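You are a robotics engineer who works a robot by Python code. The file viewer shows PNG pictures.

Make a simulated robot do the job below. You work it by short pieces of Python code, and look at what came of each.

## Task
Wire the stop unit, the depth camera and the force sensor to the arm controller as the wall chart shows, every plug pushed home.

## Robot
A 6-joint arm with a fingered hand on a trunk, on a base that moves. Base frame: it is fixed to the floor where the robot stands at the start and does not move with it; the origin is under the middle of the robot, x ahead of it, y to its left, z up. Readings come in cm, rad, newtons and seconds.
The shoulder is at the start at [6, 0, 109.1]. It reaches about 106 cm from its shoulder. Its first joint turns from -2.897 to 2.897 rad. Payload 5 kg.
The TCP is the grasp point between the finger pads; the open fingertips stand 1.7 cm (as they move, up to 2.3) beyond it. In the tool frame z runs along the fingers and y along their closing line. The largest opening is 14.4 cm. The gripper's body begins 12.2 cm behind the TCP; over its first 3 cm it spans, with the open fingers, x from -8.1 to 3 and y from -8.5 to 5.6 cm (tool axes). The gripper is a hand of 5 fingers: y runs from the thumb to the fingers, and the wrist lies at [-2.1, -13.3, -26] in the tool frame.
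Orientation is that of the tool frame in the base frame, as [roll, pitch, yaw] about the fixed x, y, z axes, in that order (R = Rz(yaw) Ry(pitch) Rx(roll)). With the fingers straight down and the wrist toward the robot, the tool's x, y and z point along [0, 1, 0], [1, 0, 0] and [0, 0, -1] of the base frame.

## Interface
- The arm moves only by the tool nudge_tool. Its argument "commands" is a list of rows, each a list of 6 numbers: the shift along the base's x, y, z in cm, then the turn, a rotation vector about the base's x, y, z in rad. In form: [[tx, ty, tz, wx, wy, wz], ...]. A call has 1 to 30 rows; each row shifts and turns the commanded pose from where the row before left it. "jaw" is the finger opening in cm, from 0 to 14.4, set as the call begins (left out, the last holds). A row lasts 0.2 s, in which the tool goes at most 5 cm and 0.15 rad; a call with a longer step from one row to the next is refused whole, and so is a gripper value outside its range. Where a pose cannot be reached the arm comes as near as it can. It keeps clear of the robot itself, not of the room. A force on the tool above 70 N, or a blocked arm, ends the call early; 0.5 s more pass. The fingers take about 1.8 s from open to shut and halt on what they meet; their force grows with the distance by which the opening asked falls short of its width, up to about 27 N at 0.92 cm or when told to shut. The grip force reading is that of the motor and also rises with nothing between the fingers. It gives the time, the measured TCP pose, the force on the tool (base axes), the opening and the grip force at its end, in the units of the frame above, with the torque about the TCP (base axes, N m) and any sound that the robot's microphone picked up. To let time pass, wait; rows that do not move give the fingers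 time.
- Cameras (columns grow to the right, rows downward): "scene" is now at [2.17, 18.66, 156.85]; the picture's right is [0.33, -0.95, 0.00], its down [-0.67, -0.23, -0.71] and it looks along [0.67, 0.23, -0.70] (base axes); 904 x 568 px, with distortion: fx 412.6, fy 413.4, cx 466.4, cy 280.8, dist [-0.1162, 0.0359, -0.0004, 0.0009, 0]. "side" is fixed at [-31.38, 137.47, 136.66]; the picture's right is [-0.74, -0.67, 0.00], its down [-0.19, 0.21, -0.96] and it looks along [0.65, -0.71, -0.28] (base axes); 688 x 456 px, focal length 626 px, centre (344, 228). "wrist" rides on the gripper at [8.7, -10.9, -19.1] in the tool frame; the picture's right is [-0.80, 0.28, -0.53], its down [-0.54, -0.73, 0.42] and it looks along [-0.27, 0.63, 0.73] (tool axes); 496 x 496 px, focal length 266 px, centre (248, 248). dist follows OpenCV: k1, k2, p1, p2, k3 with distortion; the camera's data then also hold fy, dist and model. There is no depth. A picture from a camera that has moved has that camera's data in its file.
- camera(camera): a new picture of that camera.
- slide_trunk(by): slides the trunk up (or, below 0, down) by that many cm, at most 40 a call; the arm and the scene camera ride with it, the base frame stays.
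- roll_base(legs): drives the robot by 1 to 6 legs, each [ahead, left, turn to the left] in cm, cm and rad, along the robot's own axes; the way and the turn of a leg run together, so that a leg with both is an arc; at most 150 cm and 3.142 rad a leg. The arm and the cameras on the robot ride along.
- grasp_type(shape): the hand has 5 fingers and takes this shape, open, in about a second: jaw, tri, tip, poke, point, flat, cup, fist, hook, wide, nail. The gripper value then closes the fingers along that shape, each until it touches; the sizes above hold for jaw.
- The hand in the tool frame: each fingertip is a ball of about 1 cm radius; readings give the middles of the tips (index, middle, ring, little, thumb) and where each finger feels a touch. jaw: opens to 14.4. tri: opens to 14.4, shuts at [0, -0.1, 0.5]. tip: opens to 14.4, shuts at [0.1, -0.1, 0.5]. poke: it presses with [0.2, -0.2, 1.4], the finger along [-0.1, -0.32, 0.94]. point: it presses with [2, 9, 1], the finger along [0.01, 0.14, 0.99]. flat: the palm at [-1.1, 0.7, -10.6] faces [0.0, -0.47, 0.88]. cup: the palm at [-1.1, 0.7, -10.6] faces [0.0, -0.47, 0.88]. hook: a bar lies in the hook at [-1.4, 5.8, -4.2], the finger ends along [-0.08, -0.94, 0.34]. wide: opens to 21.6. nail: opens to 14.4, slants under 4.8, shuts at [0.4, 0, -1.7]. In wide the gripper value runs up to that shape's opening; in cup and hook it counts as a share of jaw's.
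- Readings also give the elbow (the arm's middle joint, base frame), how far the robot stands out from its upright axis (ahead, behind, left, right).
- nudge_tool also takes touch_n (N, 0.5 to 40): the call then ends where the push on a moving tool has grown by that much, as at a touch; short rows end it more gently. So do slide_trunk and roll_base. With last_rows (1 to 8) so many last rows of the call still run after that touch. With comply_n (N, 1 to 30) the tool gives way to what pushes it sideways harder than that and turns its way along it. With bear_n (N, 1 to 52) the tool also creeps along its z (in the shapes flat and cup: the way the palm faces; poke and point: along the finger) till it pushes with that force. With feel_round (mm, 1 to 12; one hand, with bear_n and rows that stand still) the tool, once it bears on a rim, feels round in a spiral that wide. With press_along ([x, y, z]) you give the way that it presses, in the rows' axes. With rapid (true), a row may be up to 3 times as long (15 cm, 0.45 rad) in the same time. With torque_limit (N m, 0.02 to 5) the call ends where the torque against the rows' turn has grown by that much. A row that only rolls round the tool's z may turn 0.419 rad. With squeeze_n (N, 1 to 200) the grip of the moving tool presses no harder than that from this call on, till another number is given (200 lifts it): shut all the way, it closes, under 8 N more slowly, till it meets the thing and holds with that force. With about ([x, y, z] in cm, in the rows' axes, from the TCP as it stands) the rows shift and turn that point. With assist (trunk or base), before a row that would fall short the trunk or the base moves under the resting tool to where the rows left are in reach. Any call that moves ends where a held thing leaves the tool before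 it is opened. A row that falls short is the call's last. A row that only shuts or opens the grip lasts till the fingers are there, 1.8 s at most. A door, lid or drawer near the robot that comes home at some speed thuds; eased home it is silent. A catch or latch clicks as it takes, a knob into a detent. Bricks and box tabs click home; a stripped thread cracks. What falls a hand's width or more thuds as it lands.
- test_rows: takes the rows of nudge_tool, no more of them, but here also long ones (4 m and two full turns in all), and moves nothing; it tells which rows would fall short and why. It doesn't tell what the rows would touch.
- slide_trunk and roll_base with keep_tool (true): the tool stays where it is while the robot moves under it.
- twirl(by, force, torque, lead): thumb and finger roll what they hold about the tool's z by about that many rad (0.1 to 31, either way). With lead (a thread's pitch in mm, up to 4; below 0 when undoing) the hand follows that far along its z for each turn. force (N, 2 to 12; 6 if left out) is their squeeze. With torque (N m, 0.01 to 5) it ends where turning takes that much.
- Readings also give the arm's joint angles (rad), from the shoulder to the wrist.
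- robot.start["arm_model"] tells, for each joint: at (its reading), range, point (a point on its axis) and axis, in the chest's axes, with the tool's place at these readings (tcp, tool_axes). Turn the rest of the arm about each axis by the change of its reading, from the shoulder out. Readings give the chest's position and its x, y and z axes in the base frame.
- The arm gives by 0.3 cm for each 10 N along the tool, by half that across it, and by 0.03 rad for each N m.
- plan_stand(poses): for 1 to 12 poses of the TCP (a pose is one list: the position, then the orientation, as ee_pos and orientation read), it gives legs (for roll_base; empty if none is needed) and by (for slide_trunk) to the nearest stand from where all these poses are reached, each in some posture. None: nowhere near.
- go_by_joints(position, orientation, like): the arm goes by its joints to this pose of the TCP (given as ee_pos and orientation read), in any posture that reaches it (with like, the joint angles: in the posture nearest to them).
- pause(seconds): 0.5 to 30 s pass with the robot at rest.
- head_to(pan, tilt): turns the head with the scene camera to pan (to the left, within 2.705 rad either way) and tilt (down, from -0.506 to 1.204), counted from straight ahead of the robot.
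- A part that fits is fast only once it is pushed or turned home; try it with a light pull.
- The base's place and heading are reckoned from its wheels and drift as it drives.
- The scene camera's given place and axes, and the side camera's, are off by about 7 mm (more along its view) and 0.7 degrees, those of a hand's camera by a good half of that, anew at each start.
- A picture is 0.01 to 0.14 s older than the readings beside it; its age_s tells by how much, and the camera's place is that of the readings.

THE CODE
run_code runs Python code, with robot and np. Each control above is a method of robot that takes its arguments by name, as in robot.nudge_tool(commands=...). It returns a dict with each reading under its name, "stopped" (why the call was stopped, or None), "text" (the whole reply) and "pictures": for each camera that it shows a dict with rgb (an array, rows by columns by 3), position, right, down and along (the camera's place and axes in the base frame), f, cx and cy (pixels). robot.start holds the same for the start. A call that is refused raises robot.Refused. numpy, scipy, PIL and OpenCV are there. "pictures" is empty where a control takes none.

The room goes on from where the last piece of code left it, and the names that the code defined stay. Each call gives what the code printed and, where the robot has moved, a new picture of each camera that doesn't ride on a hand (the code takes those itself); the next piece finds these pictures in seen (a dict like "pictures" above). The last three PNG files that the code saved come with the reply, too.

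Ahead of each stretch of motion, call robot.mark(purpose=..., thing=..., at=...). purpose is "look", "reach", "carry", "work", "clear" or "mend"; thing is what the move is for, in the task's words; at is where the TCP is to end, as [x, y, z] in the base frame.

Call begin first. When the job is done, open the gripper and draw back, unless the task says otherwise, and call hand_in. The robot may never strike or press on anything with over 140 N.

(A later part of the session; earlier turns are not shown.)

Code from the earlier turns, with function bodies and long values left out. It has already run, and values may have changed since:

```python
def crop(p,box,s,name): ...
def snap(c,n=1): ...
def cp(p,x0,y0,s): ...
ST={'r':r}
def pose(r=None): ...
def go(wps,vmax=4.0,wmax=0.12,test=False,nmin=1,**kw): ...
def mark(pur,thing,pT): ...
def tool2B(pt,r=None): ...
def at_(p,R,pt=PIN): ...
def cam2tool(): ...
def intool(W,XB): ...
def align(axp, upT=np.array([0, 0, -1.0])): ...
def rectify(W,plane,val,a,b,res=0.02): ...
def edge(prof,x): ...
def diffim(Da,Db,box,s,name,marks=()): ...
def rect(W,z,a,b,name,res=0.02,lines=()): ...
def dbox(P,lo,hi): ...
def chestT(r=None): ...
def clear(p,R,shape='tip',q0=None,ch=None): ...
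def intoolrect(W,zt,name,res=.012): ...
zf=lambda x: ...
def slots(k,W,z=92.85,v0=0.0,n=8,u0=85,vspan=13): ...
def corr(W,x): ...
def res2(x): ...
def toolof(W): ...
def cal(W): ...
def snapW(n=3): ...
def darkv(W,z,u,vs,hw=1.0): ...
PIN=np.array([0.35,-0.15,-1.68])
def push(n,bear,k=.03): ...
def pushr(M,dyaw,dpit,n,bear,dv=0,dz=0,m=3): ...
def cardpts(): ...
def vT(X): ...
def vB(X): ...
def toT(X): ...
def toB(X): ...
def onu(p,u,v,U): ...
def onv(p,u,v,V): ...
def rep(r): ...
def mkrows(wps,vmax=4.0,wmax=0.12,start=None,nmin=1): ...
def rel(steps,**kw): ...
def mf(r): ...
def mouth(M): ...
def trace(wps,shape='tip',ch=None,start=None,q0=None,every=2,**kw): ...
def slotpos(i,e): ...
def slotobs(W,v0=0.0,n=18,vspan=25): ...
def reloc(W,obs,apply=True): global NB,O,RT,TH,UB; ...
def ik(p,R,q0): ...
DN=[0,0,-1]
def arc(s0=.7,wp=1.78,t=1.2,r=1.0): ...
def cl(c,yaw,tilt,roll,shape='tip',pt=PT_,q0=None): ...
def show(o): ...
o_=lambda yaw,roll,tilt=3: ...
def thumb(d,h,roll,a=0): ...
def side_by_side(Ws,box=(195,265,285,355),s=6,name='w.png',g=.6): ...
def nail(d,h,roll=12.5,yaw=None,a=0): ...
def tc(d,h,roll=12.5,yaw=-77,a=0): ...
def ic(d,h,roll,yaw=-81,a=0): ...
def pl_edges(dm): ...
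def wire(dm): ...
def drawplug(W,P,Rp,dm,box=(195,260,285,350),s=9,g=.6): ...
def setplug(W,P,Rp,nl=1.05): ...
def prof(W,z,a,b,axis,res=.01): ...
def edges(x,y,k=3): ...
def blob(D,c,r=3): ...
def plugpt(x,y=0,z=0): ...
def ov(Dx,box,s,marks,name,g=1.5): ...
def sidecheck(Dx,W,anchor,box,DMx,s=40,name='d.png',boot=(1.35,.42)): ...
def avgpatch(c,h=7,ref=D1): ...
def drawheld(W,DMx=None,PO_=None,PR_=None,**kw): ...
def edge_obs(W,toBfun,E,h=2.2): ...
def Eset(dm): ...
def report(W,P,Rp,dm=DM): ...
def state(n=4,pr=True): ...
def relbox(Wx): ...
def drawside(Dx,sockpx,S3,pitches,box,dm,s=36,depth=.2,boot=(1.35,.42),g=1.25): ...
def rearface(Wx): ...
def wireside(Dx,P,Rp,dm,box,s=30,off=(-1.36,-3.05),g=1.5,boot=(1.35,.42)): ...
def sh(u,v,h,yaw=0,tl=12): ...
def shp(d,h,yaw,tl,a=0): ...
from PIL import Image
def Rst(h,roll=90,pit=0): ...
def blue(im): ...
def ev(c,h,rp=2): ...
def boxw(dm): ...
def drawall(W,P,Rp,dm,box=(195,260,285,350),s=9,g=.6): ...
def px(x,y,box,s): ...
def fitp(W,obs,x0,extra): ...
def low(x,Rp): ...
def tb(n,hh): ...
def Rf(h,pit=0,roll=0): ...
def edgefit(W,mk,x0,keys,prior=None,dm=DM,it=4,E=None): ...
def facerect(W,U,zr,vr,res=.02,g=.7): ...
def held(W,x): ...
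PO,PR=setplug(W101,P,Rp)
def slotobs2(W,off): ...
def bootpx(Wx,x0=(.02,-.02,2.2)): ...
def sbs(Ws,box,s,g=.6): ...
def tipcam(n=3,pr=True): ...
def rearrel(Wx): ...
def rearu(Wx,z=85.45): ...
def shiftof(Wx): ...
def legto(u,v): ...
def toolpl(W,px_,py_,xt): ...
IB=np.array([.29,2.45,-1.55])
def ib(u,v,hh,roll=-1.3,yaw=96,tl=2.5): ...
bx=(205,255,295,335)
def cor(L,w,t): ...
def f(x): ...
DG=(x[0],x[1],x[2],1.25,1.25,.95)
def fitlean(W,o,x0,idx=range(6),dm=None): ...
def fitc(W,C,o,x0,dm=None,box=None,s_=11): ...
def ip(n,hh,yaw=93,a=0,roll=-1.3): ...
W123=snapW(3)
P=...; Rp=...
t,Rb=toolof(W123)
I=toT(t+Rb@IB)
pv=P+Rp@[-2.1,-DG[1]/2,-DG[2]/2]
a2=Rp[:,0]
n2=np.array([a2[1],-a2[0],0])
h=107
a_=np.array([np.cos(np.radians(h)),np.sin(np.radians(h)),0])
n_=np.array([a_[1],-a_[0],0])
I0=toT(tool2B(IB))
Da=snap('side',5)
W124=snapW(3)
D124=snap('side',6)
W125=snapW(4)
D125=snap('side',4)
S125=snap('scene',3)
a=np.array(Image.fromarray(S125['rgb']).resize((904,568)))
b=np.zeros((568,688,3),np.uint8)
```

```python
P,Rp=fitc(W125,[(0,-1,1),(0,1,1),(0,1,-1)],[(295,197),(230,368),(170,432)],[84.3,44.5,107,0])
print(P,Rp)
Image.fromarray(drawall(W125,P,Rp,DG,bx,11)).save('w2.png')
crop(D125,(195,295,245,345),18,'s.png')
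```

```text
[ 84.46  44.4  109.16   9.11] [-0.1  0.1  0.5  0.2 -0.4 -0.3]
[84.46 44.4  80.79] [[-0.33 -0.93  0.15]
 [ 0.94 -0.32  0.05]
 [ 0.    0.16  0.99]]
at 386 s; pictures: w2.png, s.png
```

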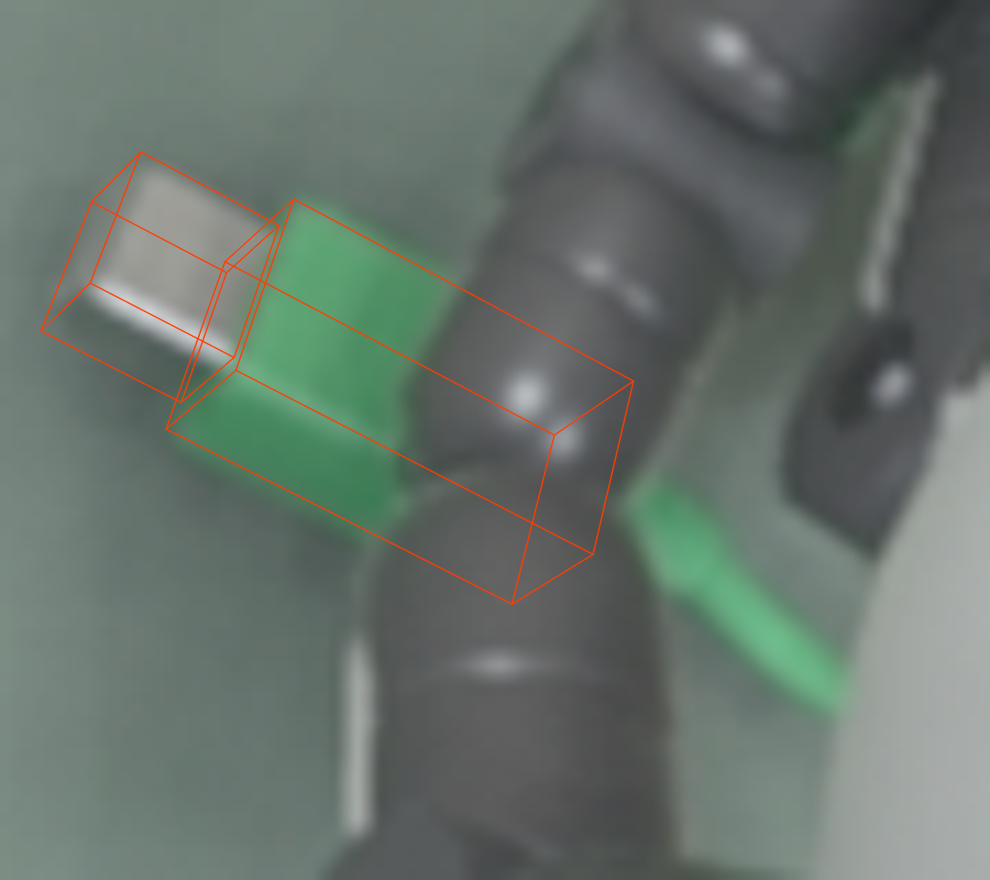

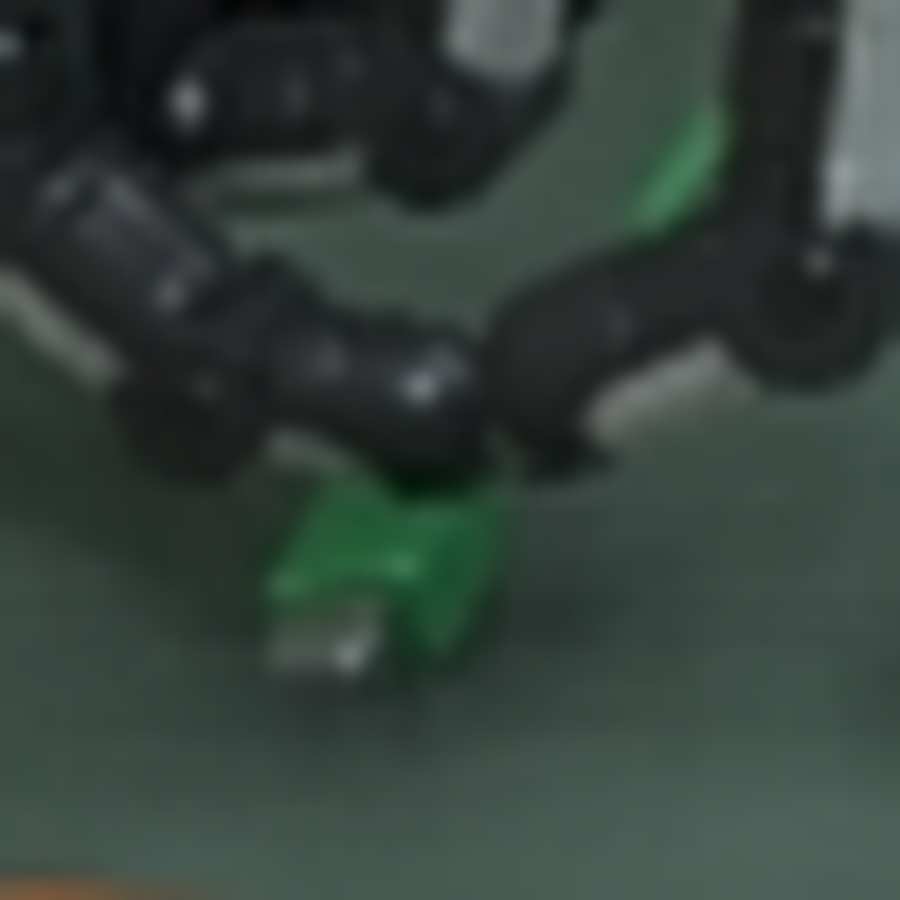

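```python
hd=np.radians(109);a_=np.array([np.cos(hd),np.sin(hd),0]);n_=np.array([np.sin(hd),-np.cos(hd),0])
PV=P+Rp@np.array([-2.15,-0.81,-0.625]);print(PV)
def pinrel():
    p,R=pose();q=p+R@PIN-PV;print('PIN n %.2f a %.2f h %.2f'%(q@n_,q@a_,q[2]))
    for k in (0,4):
        q=toT(tool2B(ST['r']['fingertips'][k]))-PV;print('  tip',k,'n %.2f a %.2f h %.2f'%(q@n_,q@a_,q[2]))
pinrel()
mark('mend','green plug (FORCE lead)',pose()[0]+1.9*n_)
d=(1.1*n_-0.15*a_)/7
r=rel([list(d)]*7+[[0,0,0]]*2,bear_n=1.5,press_along=DN)
pinrel()
W126=snapW(3);D126=snap('side',4)
Image.fromarray(sbs([W126],bx,11)).save('w2.png');crop(D126,(190,295,240,345),18,'s.png')
```

```text
[85.83 42.6  80.04]
PIN n -1.86 a 0.25 h 2.85
  tip 0 n -1.04 a 0.41 h 2.52
  tip 4 n -2.80 a 0.29 h 3.06
t 387.9 TCP [85.18 42.13 80.83] yaw 106.2 z [-0.14  0.01 -0.99] F [ 0.45 -0.56  1.8 ] M [ 0.04 -0.02  0.  ] w 0.0 g 5.6
   tips [0.43, 0.68, -1.54] [0.35, -1.11, -1.76] = [85.92 42.72 82.29] [84.27 42.14 82.74] q [-0.67, 1.187, 0.0, 0.951, -0.12, 0.565, -0.087]
PIN n -0.68 a 0.03 h 2.49
  tip 0 n 0.13 a 0.09 h 2.24
  tip 4 n -1.62 a 0.07 h 2.70
at 388 s; pictures: scene, side, w2.png, s.png
```

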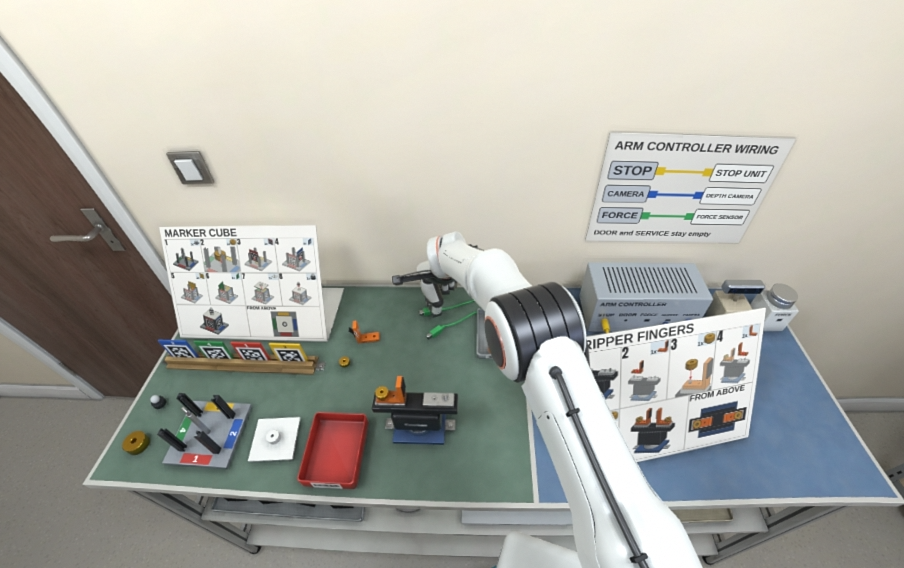

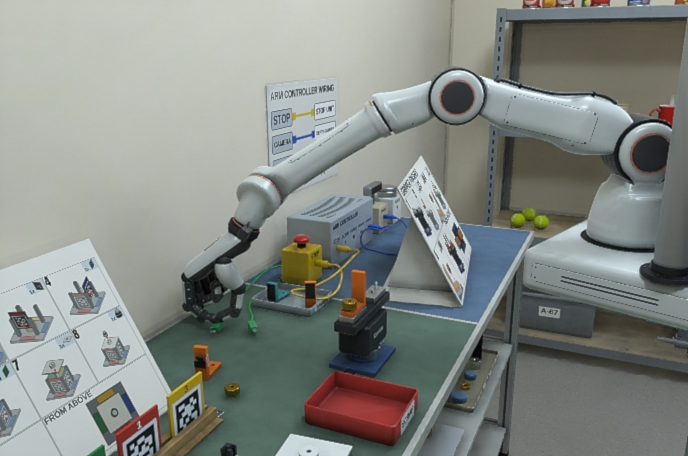

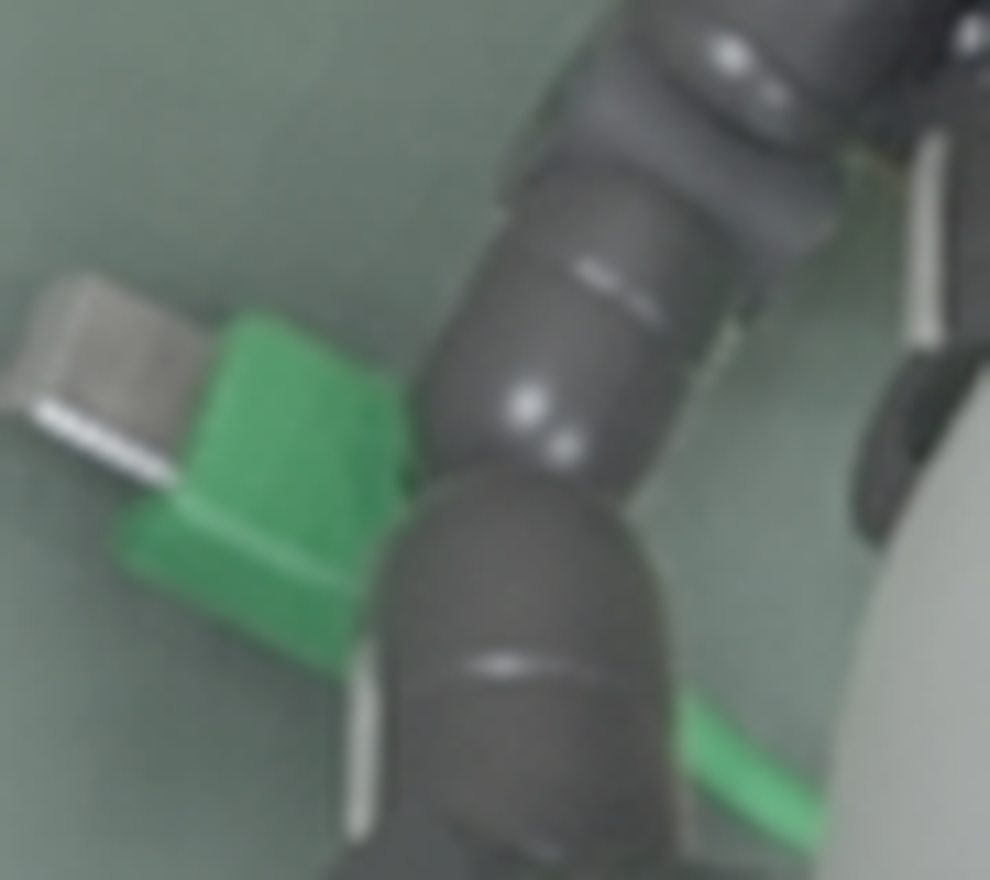

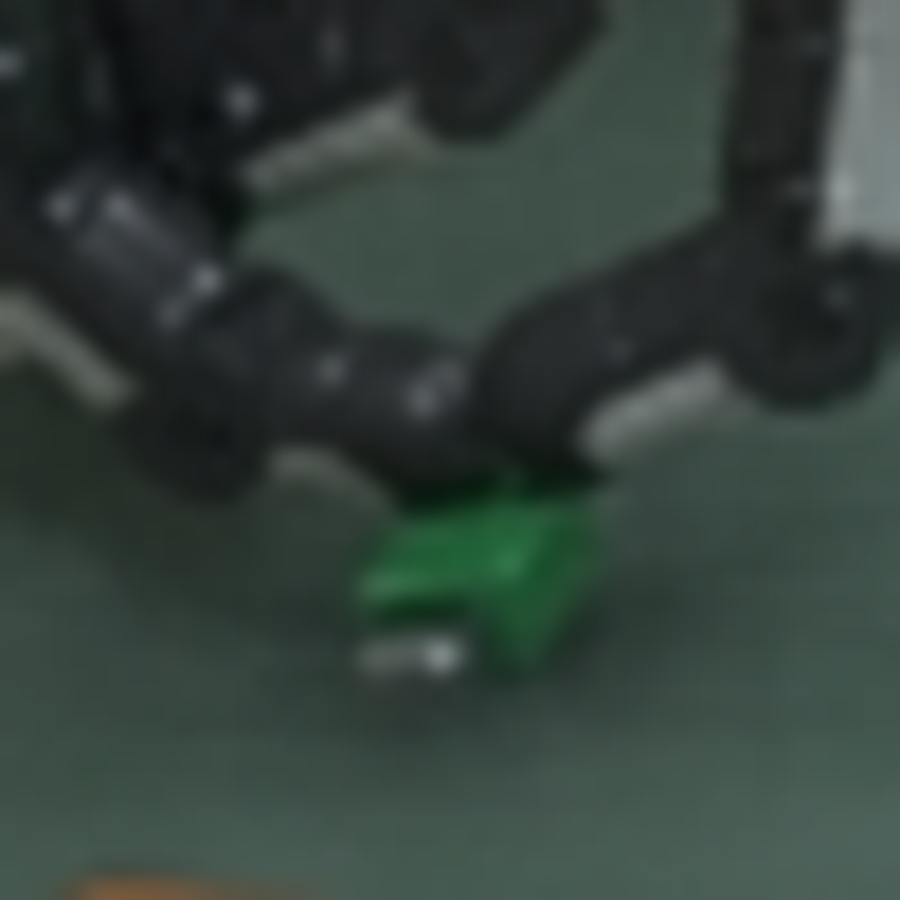

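```python
P,Rp=fitc(W126,[(0,-1,1),(0,1,1),(0,1,-1)],[(246,308),(178,490),(110,550)],[84.3,44.5,107,0])
PV=P+Rp@np.array([-2.15,-0.81,-0.625]);print(PV);pinrel()
Image.fromarray(drawall(W126,P,Rp,DG,bx,11)).save('w2.png')
```

```text
[ 84.32  44.5  108.1    9.88] [-0.1  0.1  0.2  0.  -0.1 -0.2]
[85.64 42.67 80.04]
PIN n -0.53 a -0.09 h 2.49
  tip 0 n 0.28 a -0.04 h 2.24
  tip 4 n -1.47 a -0.06 h 2.70
at 388 s; pictures: w2.png
```

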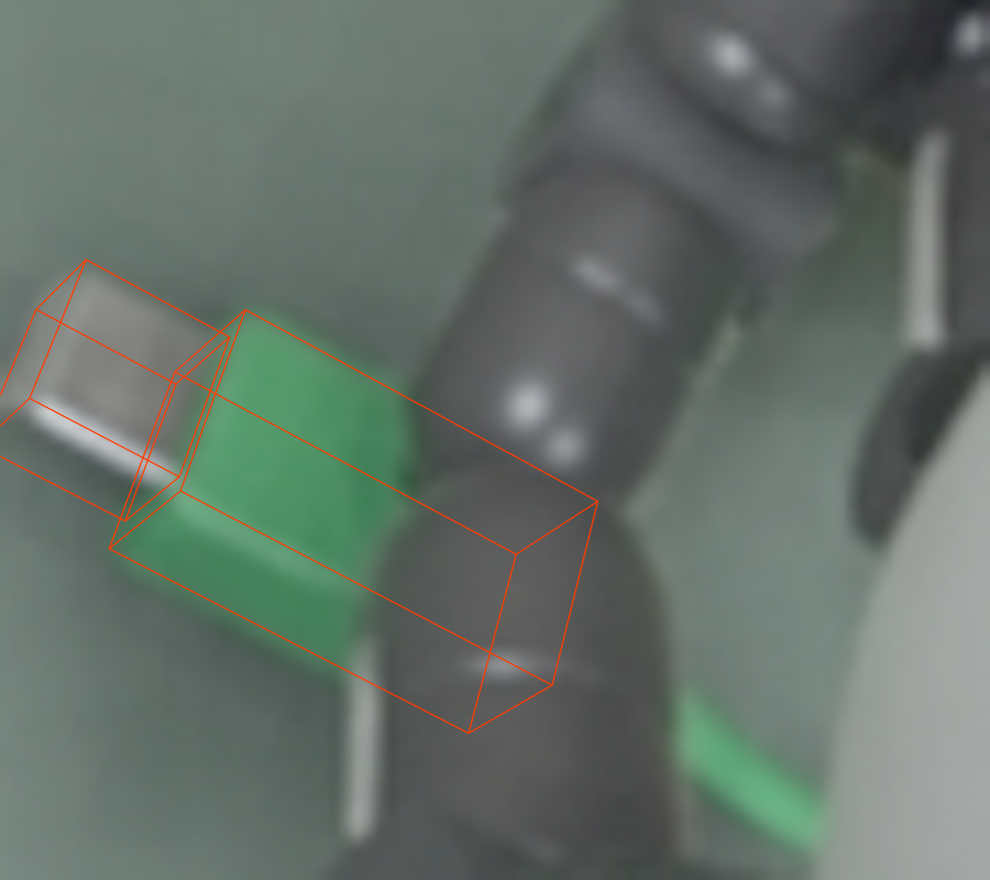

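```python
d=(0.72*n_)/5
r=rel([list(d)]*5+[[0,0,0]]*2,bear_n=1.5,press_along=DN)
pinrel()
W127=snapW(3);D127=snap('side',4)
bx2=(195,260,285,340)
Image.fromarray(sbs([W127],bx2,11)).save('w2.png');crop(D127,(188,295,238,345),18,'s.png')
```

```text
t 389.4 TCP [85.76 42.27 80.83] yaw 106.2 z [-0.14  0.01 -0.99] F [-0.09 -0.29  1.1 ] M [ 0.03 -0.02 -0.01] w 0.0 g 4.9
   tips [0.43, 0.68, -1.54] [0.35, -1.11, -1.76] = [86.5  42.86 82.28] [84.85 42.28 82.74] q [-0.67, 1.213, 0.0, 0.904, -0.129, 0.593, -0.094]
PIN n 0.07 a -0.15 h 2.49
  tip 0 n 0.87 a -0.10 h 2.24
  tip 4 n -0.87 a -0.11 h 2.70
at 390 s; pictures: scene, side, w2.png, s.png
```

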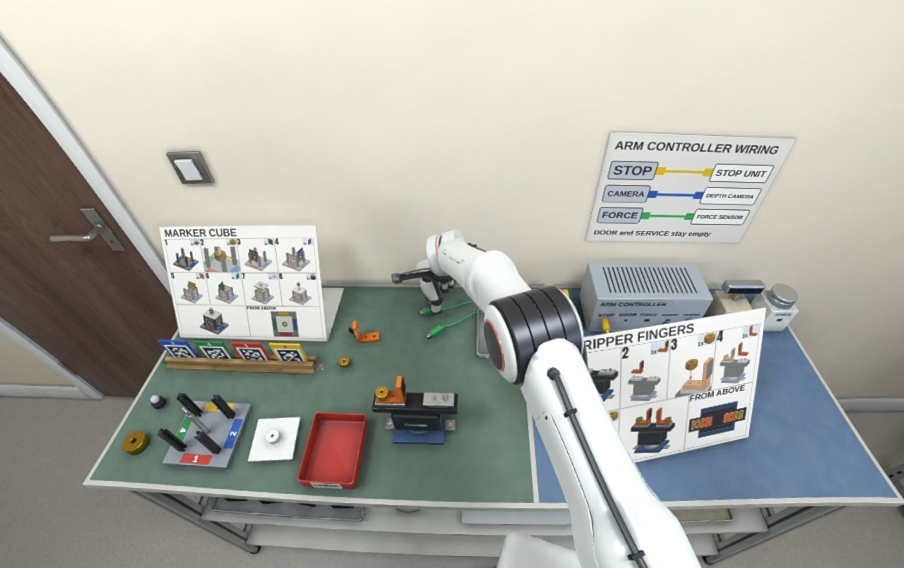

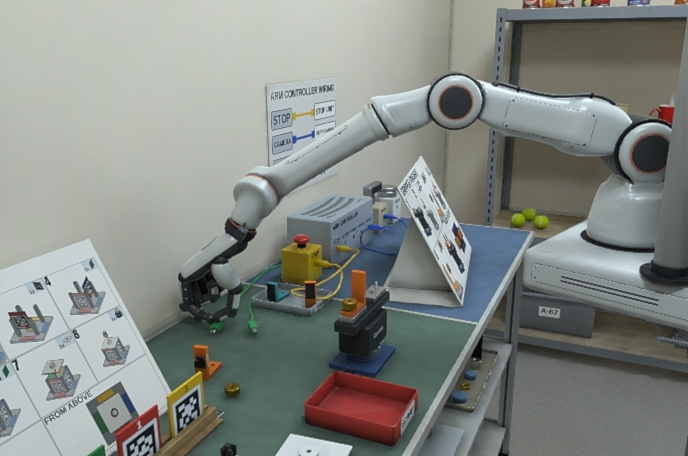

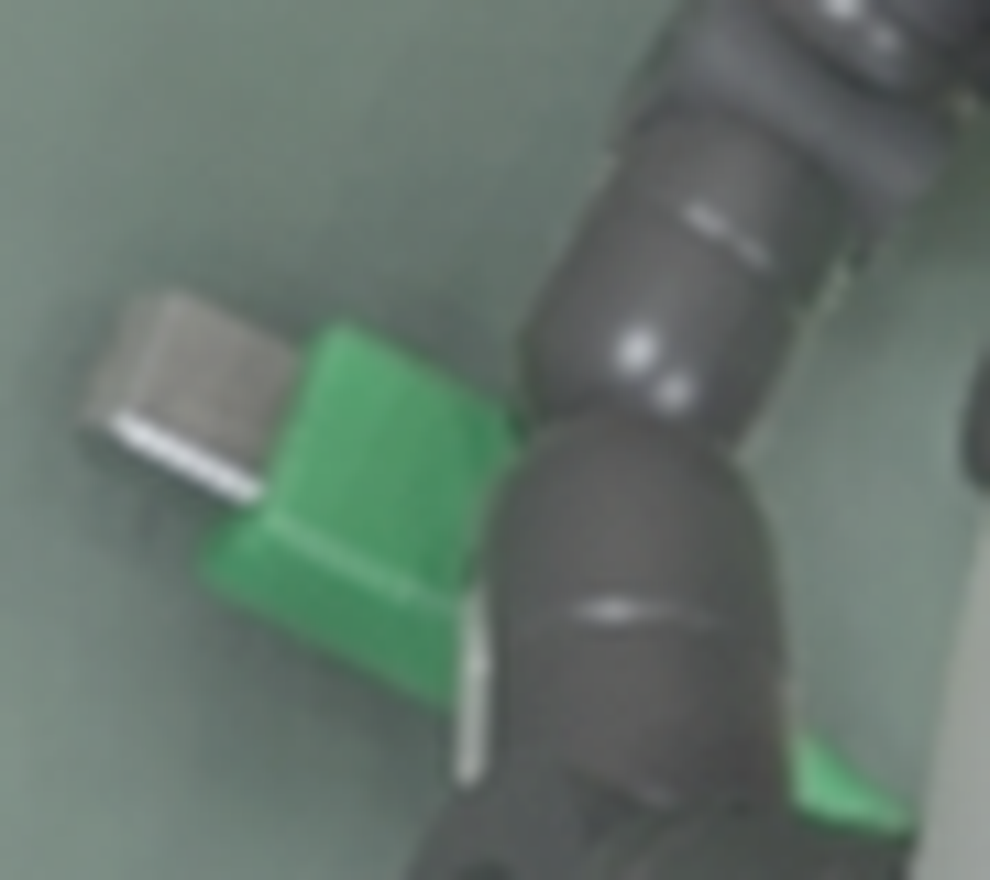

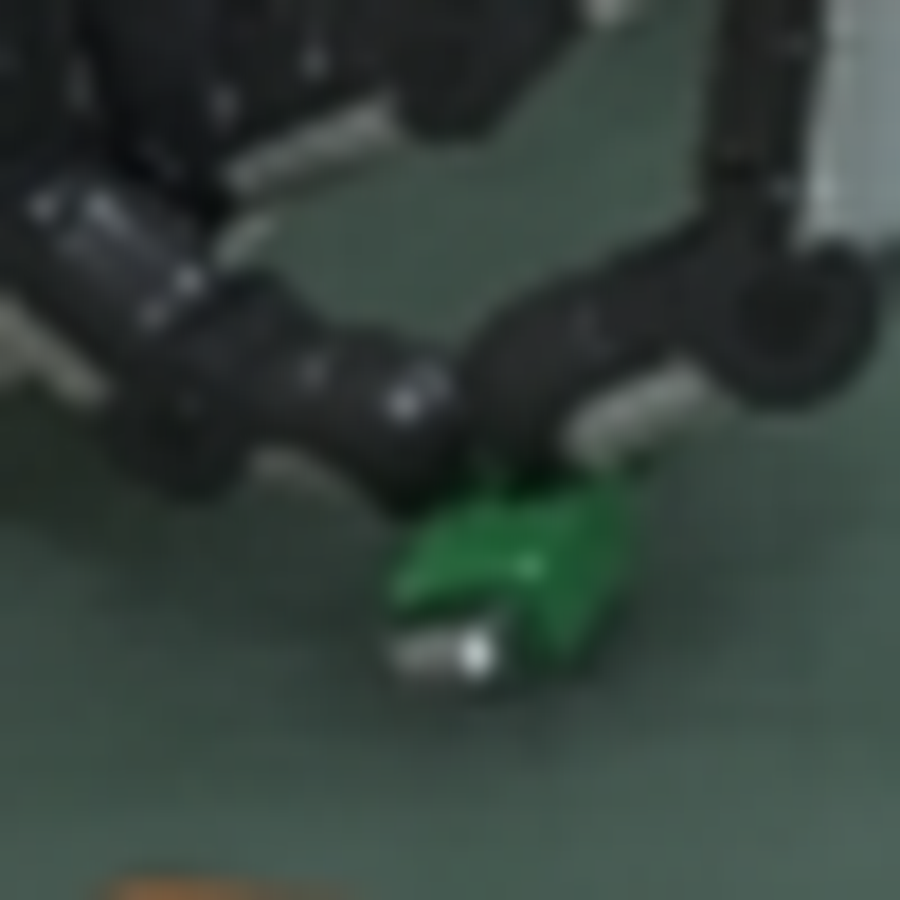

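```python
P,Rp=fitc(W127,[(0,-1,1),(0,1,1),(0,1,-1)],[(338,314),(262,512),(196,572)],[84.3,44.5,107,0],box=bx2)
PV=P+Rp@np.array([-2.15,-0.81,-0.625]);print(PV);pinrel()
for s in [(-1,1),(1,1),(1,-1)]:
    q=P+Rp@np.array([-2.15,s[0]*.81,s[1]*.625])-PV;print(s,round(q@n_,2),round(q[2],2))
Image.fromarray(drawall(W127,P,Rp,DG,bx2,11)).save('w2.png')
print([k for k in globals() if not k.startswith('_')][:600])
print(ST['r']['text'])
```

```text
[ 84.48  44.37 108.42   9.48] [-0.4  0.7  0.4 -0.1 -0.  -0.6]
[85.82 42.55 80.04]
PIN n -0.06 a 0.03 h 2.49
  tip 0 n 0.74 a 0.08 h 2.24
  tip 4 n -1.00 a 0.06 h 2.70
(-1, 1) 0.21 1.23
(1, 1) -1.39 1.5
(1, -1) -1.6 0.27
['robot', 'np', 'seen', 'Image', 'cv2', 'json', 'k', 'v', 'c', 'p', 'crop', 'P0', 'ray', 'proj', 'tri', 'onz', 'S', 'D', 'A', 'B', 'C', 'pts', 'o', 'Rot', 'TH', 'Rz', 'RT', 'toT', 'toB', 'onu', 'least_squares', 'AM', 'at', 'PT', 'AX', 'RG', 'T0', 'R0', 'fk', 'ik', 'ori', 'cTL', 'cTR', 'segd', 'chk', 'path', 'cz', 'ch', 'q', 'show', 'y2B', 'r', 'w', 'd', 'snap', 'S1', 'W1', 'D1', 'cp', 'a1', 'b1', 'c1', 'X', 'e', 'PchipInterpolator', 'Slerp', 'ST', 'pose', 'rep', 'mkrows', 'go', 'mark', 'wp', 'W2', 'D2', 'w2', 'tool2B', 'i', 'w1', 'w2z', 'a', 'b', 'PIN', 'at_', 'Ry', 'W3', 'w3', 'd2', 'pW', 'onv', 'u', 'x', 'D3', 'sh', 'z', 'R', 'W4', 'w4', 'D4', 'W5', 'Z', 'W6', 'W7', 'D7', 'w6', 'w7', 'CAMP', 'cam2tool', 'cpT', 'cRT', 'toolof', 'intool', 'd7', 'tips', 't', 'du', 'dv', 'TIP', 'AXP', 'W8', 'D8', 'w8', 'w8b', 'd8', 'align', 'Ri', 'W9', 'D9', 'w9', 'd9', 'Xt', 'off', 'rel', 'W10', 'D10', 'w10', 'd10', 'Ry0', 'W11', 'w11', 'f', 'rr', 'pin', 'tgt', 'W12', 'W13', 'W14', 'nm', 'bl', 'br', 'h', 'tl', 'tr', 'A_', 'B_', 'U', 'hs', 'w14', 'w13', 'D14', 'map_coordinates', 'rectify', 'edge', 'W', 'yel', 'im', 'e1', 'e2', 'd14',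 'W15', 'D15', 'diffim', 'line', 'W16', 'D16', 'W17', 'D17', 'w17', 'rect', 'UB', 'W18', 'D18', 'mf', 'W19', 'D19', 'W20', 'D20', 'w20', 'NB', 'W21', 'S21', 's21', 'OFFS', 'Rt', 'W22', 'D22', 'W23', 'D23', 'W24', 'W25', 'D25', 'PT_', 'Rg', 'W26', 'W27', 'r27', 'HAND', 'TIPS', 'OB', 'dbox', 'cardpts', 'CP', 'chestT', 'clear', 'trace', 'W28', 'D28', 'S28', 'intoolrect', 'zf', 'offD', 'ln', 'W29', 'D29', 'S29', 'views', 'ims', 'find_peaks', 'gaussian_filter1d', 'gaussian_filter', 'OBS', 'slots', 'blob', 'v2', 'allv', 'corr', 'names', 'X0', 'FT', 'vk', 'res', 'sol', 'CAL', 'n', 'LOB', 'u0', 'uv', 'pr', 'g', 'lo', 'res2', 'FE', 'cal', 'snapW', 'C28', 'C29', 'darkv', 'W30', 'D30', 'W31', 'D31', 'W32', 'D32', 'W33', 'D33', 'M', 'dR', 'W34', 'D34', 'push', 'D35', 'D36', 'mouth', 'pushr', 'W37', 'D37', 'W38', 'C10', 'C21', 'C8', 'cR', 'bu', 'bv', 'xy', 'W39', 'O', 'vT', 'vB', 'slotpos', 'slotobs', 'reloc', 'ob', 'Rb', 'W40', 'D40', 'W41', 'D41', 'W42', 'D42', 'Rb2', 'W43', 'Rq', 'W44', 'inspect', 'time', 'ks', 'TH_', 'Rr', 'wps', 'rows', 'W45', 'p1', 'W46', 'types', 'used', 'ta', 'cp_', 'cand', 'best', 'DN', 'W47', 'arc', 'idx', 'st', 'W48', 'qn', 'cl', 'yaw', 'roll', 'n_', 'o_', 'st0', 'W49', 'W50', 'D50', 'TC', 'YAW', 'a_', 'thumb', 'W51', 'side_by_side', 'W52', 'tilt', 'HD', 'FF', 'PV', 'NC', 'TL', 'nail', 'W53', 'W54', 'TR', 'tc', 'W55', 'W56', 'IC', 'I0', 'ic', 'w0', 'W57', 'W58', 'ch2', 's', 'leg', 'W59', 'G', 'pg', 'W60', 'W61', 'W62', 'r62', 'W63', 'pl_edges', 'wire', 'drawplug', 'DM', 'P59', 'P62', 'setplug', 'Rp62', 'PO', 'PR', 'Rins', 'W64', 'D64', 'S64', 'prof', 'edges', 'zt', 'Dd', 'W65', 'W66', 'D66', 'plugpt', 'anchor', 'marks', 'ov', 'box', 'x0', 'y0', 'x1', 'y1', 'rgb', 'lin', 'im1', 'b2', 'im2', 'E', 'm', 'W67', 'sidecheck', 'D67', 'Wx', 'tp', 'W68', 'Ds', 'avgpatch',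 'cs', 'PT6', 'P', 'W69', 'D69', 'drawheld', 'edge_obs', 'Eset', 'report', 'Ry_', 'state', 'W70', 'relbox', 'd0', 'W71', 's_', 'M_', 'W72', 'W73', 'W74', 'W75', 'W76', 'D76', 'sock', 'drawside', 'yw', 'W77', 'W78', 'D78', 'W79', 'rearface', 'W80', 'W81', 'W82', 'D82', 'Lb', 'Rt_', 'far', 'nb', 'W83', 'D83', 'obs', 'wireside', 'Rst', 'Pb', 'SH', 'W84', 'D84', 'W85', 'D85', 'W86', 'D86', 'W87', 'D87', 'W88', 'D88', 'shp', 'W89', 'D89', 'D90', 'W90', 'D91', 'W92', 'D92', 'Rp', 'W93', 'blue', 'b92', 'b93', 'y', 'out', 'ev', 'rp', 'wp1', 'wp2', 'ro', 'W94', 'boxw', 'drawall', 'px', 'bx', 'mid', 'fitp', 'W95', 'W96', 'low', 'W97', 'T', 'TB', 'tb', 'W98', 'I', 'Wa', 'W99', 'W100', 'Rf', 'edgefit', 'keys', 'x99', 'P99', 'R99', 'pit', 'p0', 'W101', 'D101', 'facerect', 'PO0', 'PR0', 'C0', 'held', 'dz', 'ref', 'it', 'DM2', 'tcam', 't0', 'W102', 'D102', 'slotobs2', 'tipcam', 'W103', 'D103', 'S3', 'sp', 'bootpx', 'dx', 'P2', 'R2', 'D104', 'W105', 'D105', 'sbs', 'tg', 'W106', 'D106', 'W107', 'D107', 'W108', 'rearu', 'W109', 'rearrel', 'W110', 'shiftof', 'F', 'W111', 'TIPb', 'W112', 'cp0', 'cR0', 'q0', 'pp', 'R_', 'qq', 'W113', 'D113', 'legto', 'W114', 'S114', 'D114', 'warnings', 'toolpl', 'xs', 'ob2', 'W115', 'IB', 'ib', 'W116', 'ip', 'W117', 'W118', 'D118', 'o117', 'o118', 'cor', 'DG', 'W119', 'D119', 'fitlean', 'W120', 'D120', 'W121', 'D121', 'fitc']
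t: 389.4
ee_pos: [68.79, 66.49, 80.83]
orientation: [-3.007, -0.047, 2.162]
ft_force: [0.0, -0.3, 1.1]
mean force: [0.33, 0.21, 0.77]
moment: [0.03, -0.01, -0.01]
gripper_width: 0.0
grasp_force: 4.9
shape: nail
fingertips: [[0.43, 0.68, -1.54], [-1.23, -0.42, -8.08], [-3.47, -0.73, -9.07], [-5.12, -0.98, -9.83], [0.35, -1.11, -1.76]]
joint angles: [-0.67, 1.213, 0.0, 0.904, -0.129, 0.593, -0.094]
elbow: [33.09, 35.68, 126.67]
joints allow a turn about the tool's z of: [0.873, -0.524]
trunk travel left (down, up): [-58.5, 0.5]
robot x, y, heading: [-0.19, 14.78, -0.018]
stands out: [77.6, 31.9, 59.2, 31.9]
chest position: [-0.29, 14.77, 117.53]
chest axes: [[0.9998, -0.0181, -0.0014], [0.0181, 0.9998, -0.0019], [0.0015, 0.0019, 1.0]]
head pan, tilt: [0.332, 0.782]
at 390 s; pictures: w2.png
```

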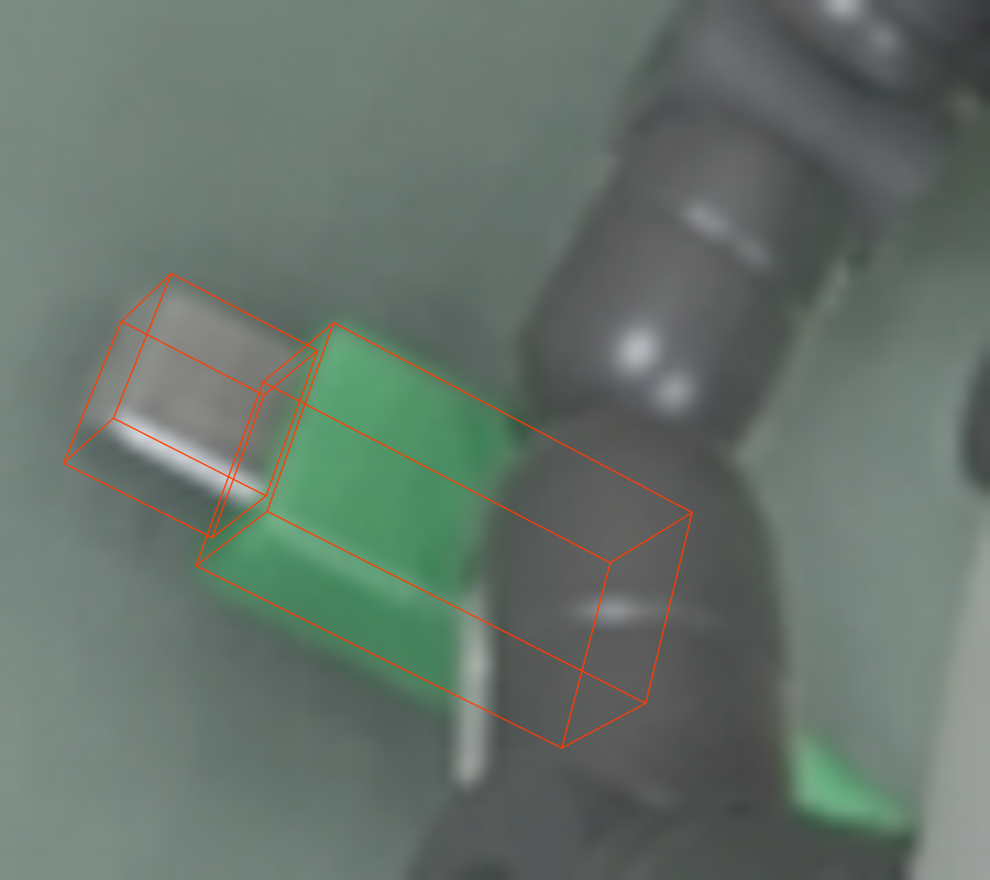

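```python
r=rel([list(0.15*n_+[0,0,0.15])]+[[0,0,0]]*4,jaw=1.3,bear_n=1.5,press_along=DN)
pinrel()
W128=snapW(3);D128=snap('side',4)
Image.fromarray(sbs([W128],bx2,11)).save('w2.png');crop(D128,(188,295,238,345),18,'s.png')
```

```text
t 390.8 TCP [85.97 42.35 80.7 ] yaw 106.2 z [-0.14  0.01 -0.99] F [-0.22 -0.03  0.9 ] M [0.   0.04 0.05] w 1.34 g 0.1
   tips [0.37, 1.67, -1.56] [0.3, -1.73, -1.75] = [87.67 43.17 82.04] [84.49 42.13 82.68] q [-0.67, 1.223, 0.0, 0.885, -0.133, 0.602, -0.094]
   > touch: [-, -, -, -, [-0.26, -0.92, -0.69]]
PIN n 0.16 a 0.03 h 2.36
  tip 0 n 1.95 a -0.02 h 2.00
  tip 4 n -1.39 a 0.04 h 2.64
at 391 s; pictures: scene, side, w2.png, s.png
```

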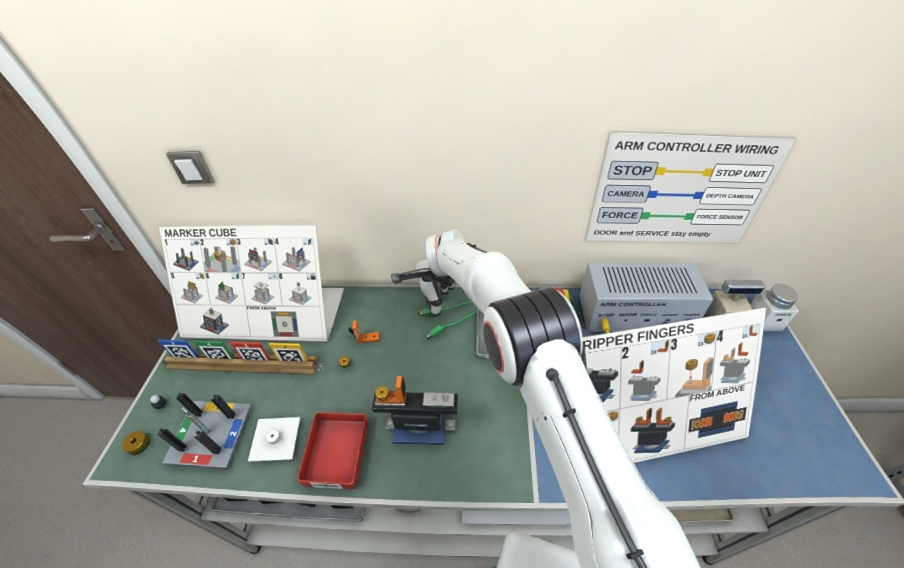

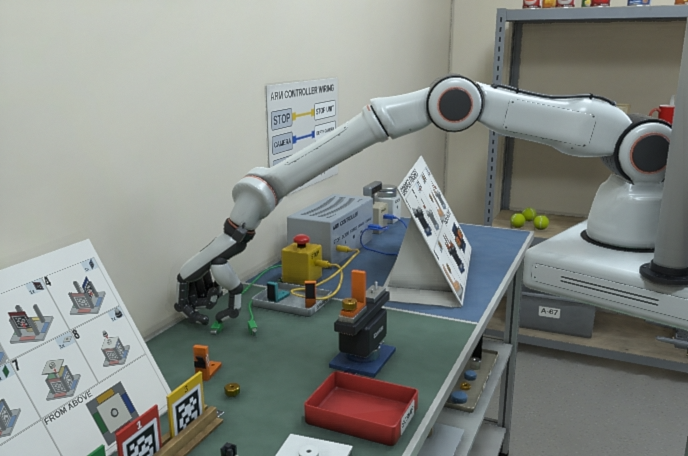

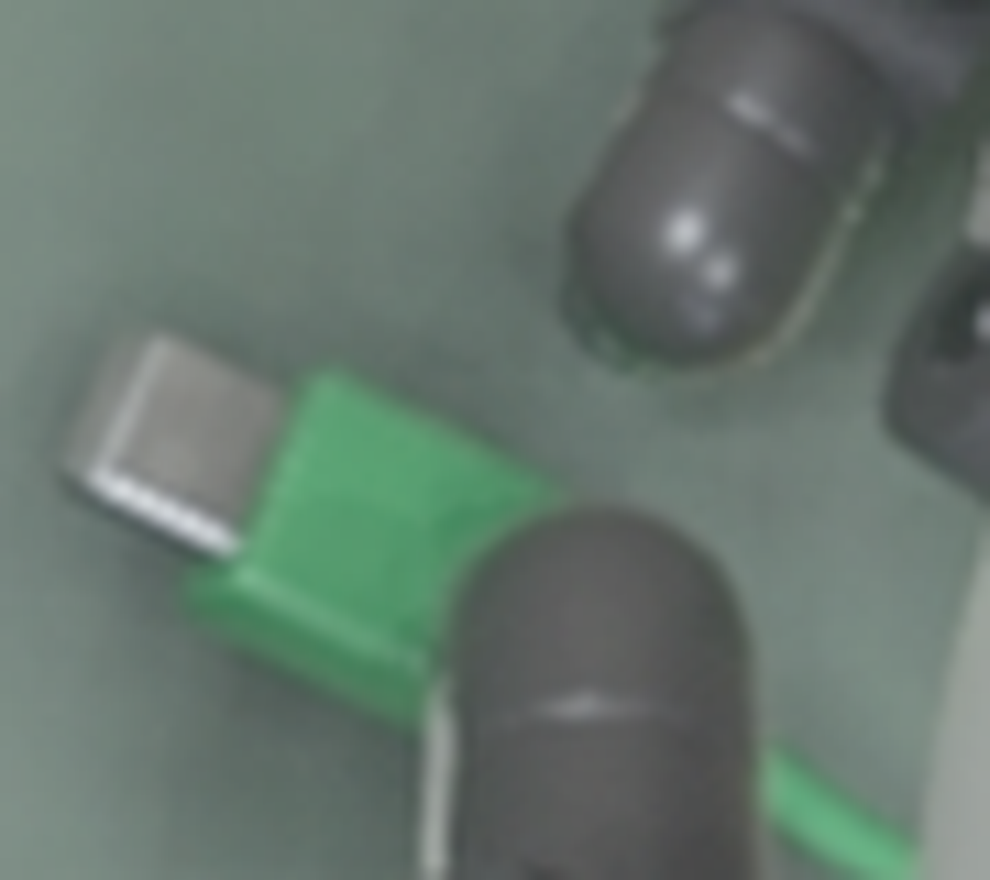

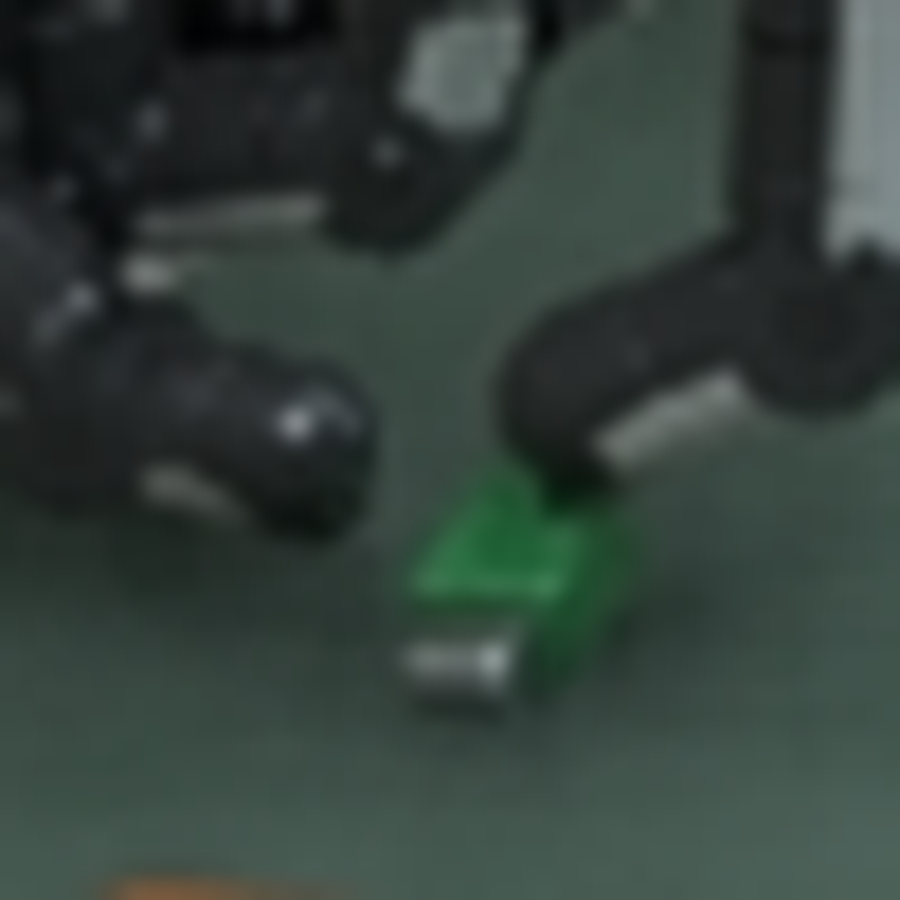

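```python
P,Rp=fitc(W128,[(0,-1,1),(0,1,1),(0,1,-1)],[(322,366),(234,572),(178,604)],[84.3,44.5,107,0],box=bx2)
PV=P+Rp@np.array([-2.15,-0.81,-0.625]);print(PV);pinrel()
q=toT(tool2B([-0.26,-0.92,-0.69]))-PV;print('touch',q@n_,q@a_,q[2])
Image.fromarray(drawall(W128,P,Rp,DG,bx2,11)).save('w2.png')
```

```text
[ 84.31  44.32 108.14   1.18] [-0.2  0.3  0.3 -0.1 -0.2 -0.2]
[85.74 42.53 80.04]
PIN n 0.25 a 0.02 h 2.36
  tip 0 n 2.04 a -0.02 h 2.00
  tip 4 n -1.31 a 0.04 h 2.64
touch -0.6710793542726576 -0.4995163037554772 1.453378388676569
at 391 s; pictures: w2.png
```

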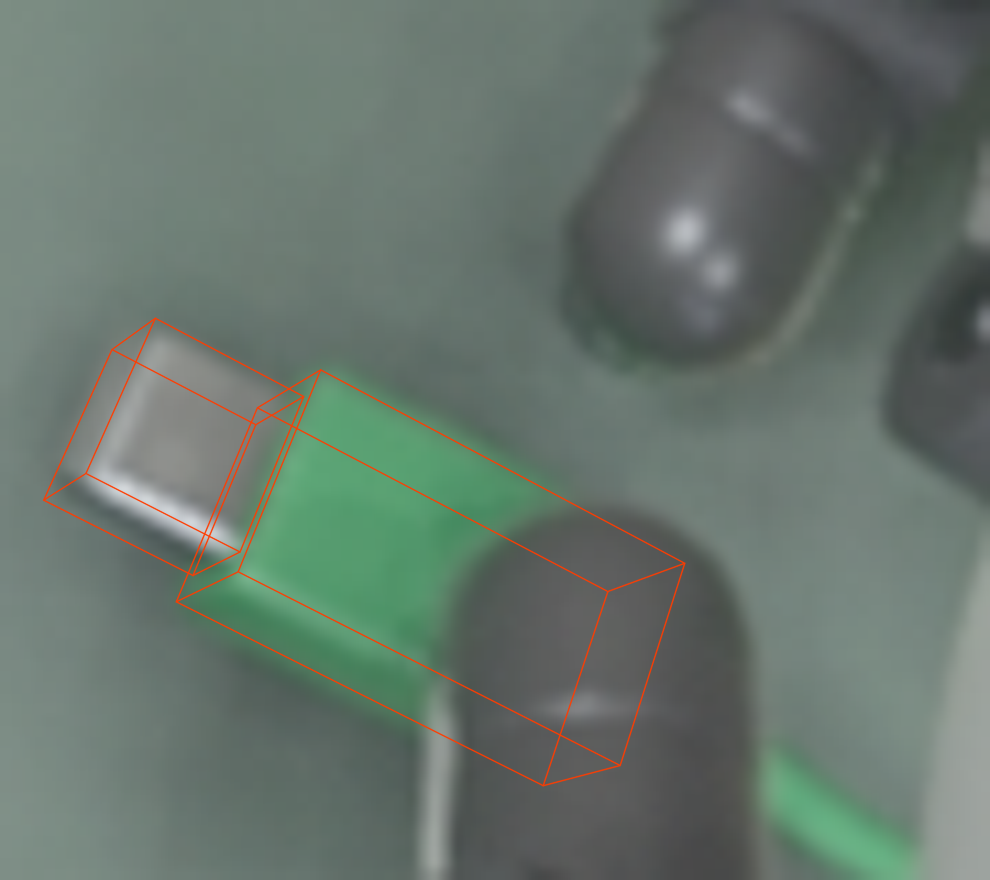

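```python
d=(-1.15*n_)/6
r=rel([list(d)+[0,0,np.radians(1.5)/6]]*6+[[0,0,0]]*3,bear_n=1.5,press_along=DN)
pinrel()
W129=snapW(3);D129=snap('side',4)
Image.fromarray(sbs([W129],bx,11)).save('w2.png');crop(D129,(190,297,240,347),18,'s.png')
```

```text
t 393.0 TCP [84.96 41.96 80.71] yaw 107.7 z [-0.15 -0.   -0.99] F [-0.79 -0.17  3.1 ] M [ 0.    0.01 -0.01] w 1.3 g 0.1
   tips [0.37, 1.67, -1.56] [0.25, -1.9, -1.73] = [86.65 42.82 82.04] [83.35 41.61 82.7 ] q [-0.668, 1.185, 0.0, 0.96, -0.094, 0.565, -0.138]
   > touch: [-, -, -, -, [-0.24, -0.99, -0.61]]
PIN n -0.83 a -0.01 h 2.37
  tip 0 n 0.96 a -0.02 h 2.00
  tip 4 n -2.56 a -0.09 h 2.66
at 393 s; pictures: scene, side, w2.png, s.png
```

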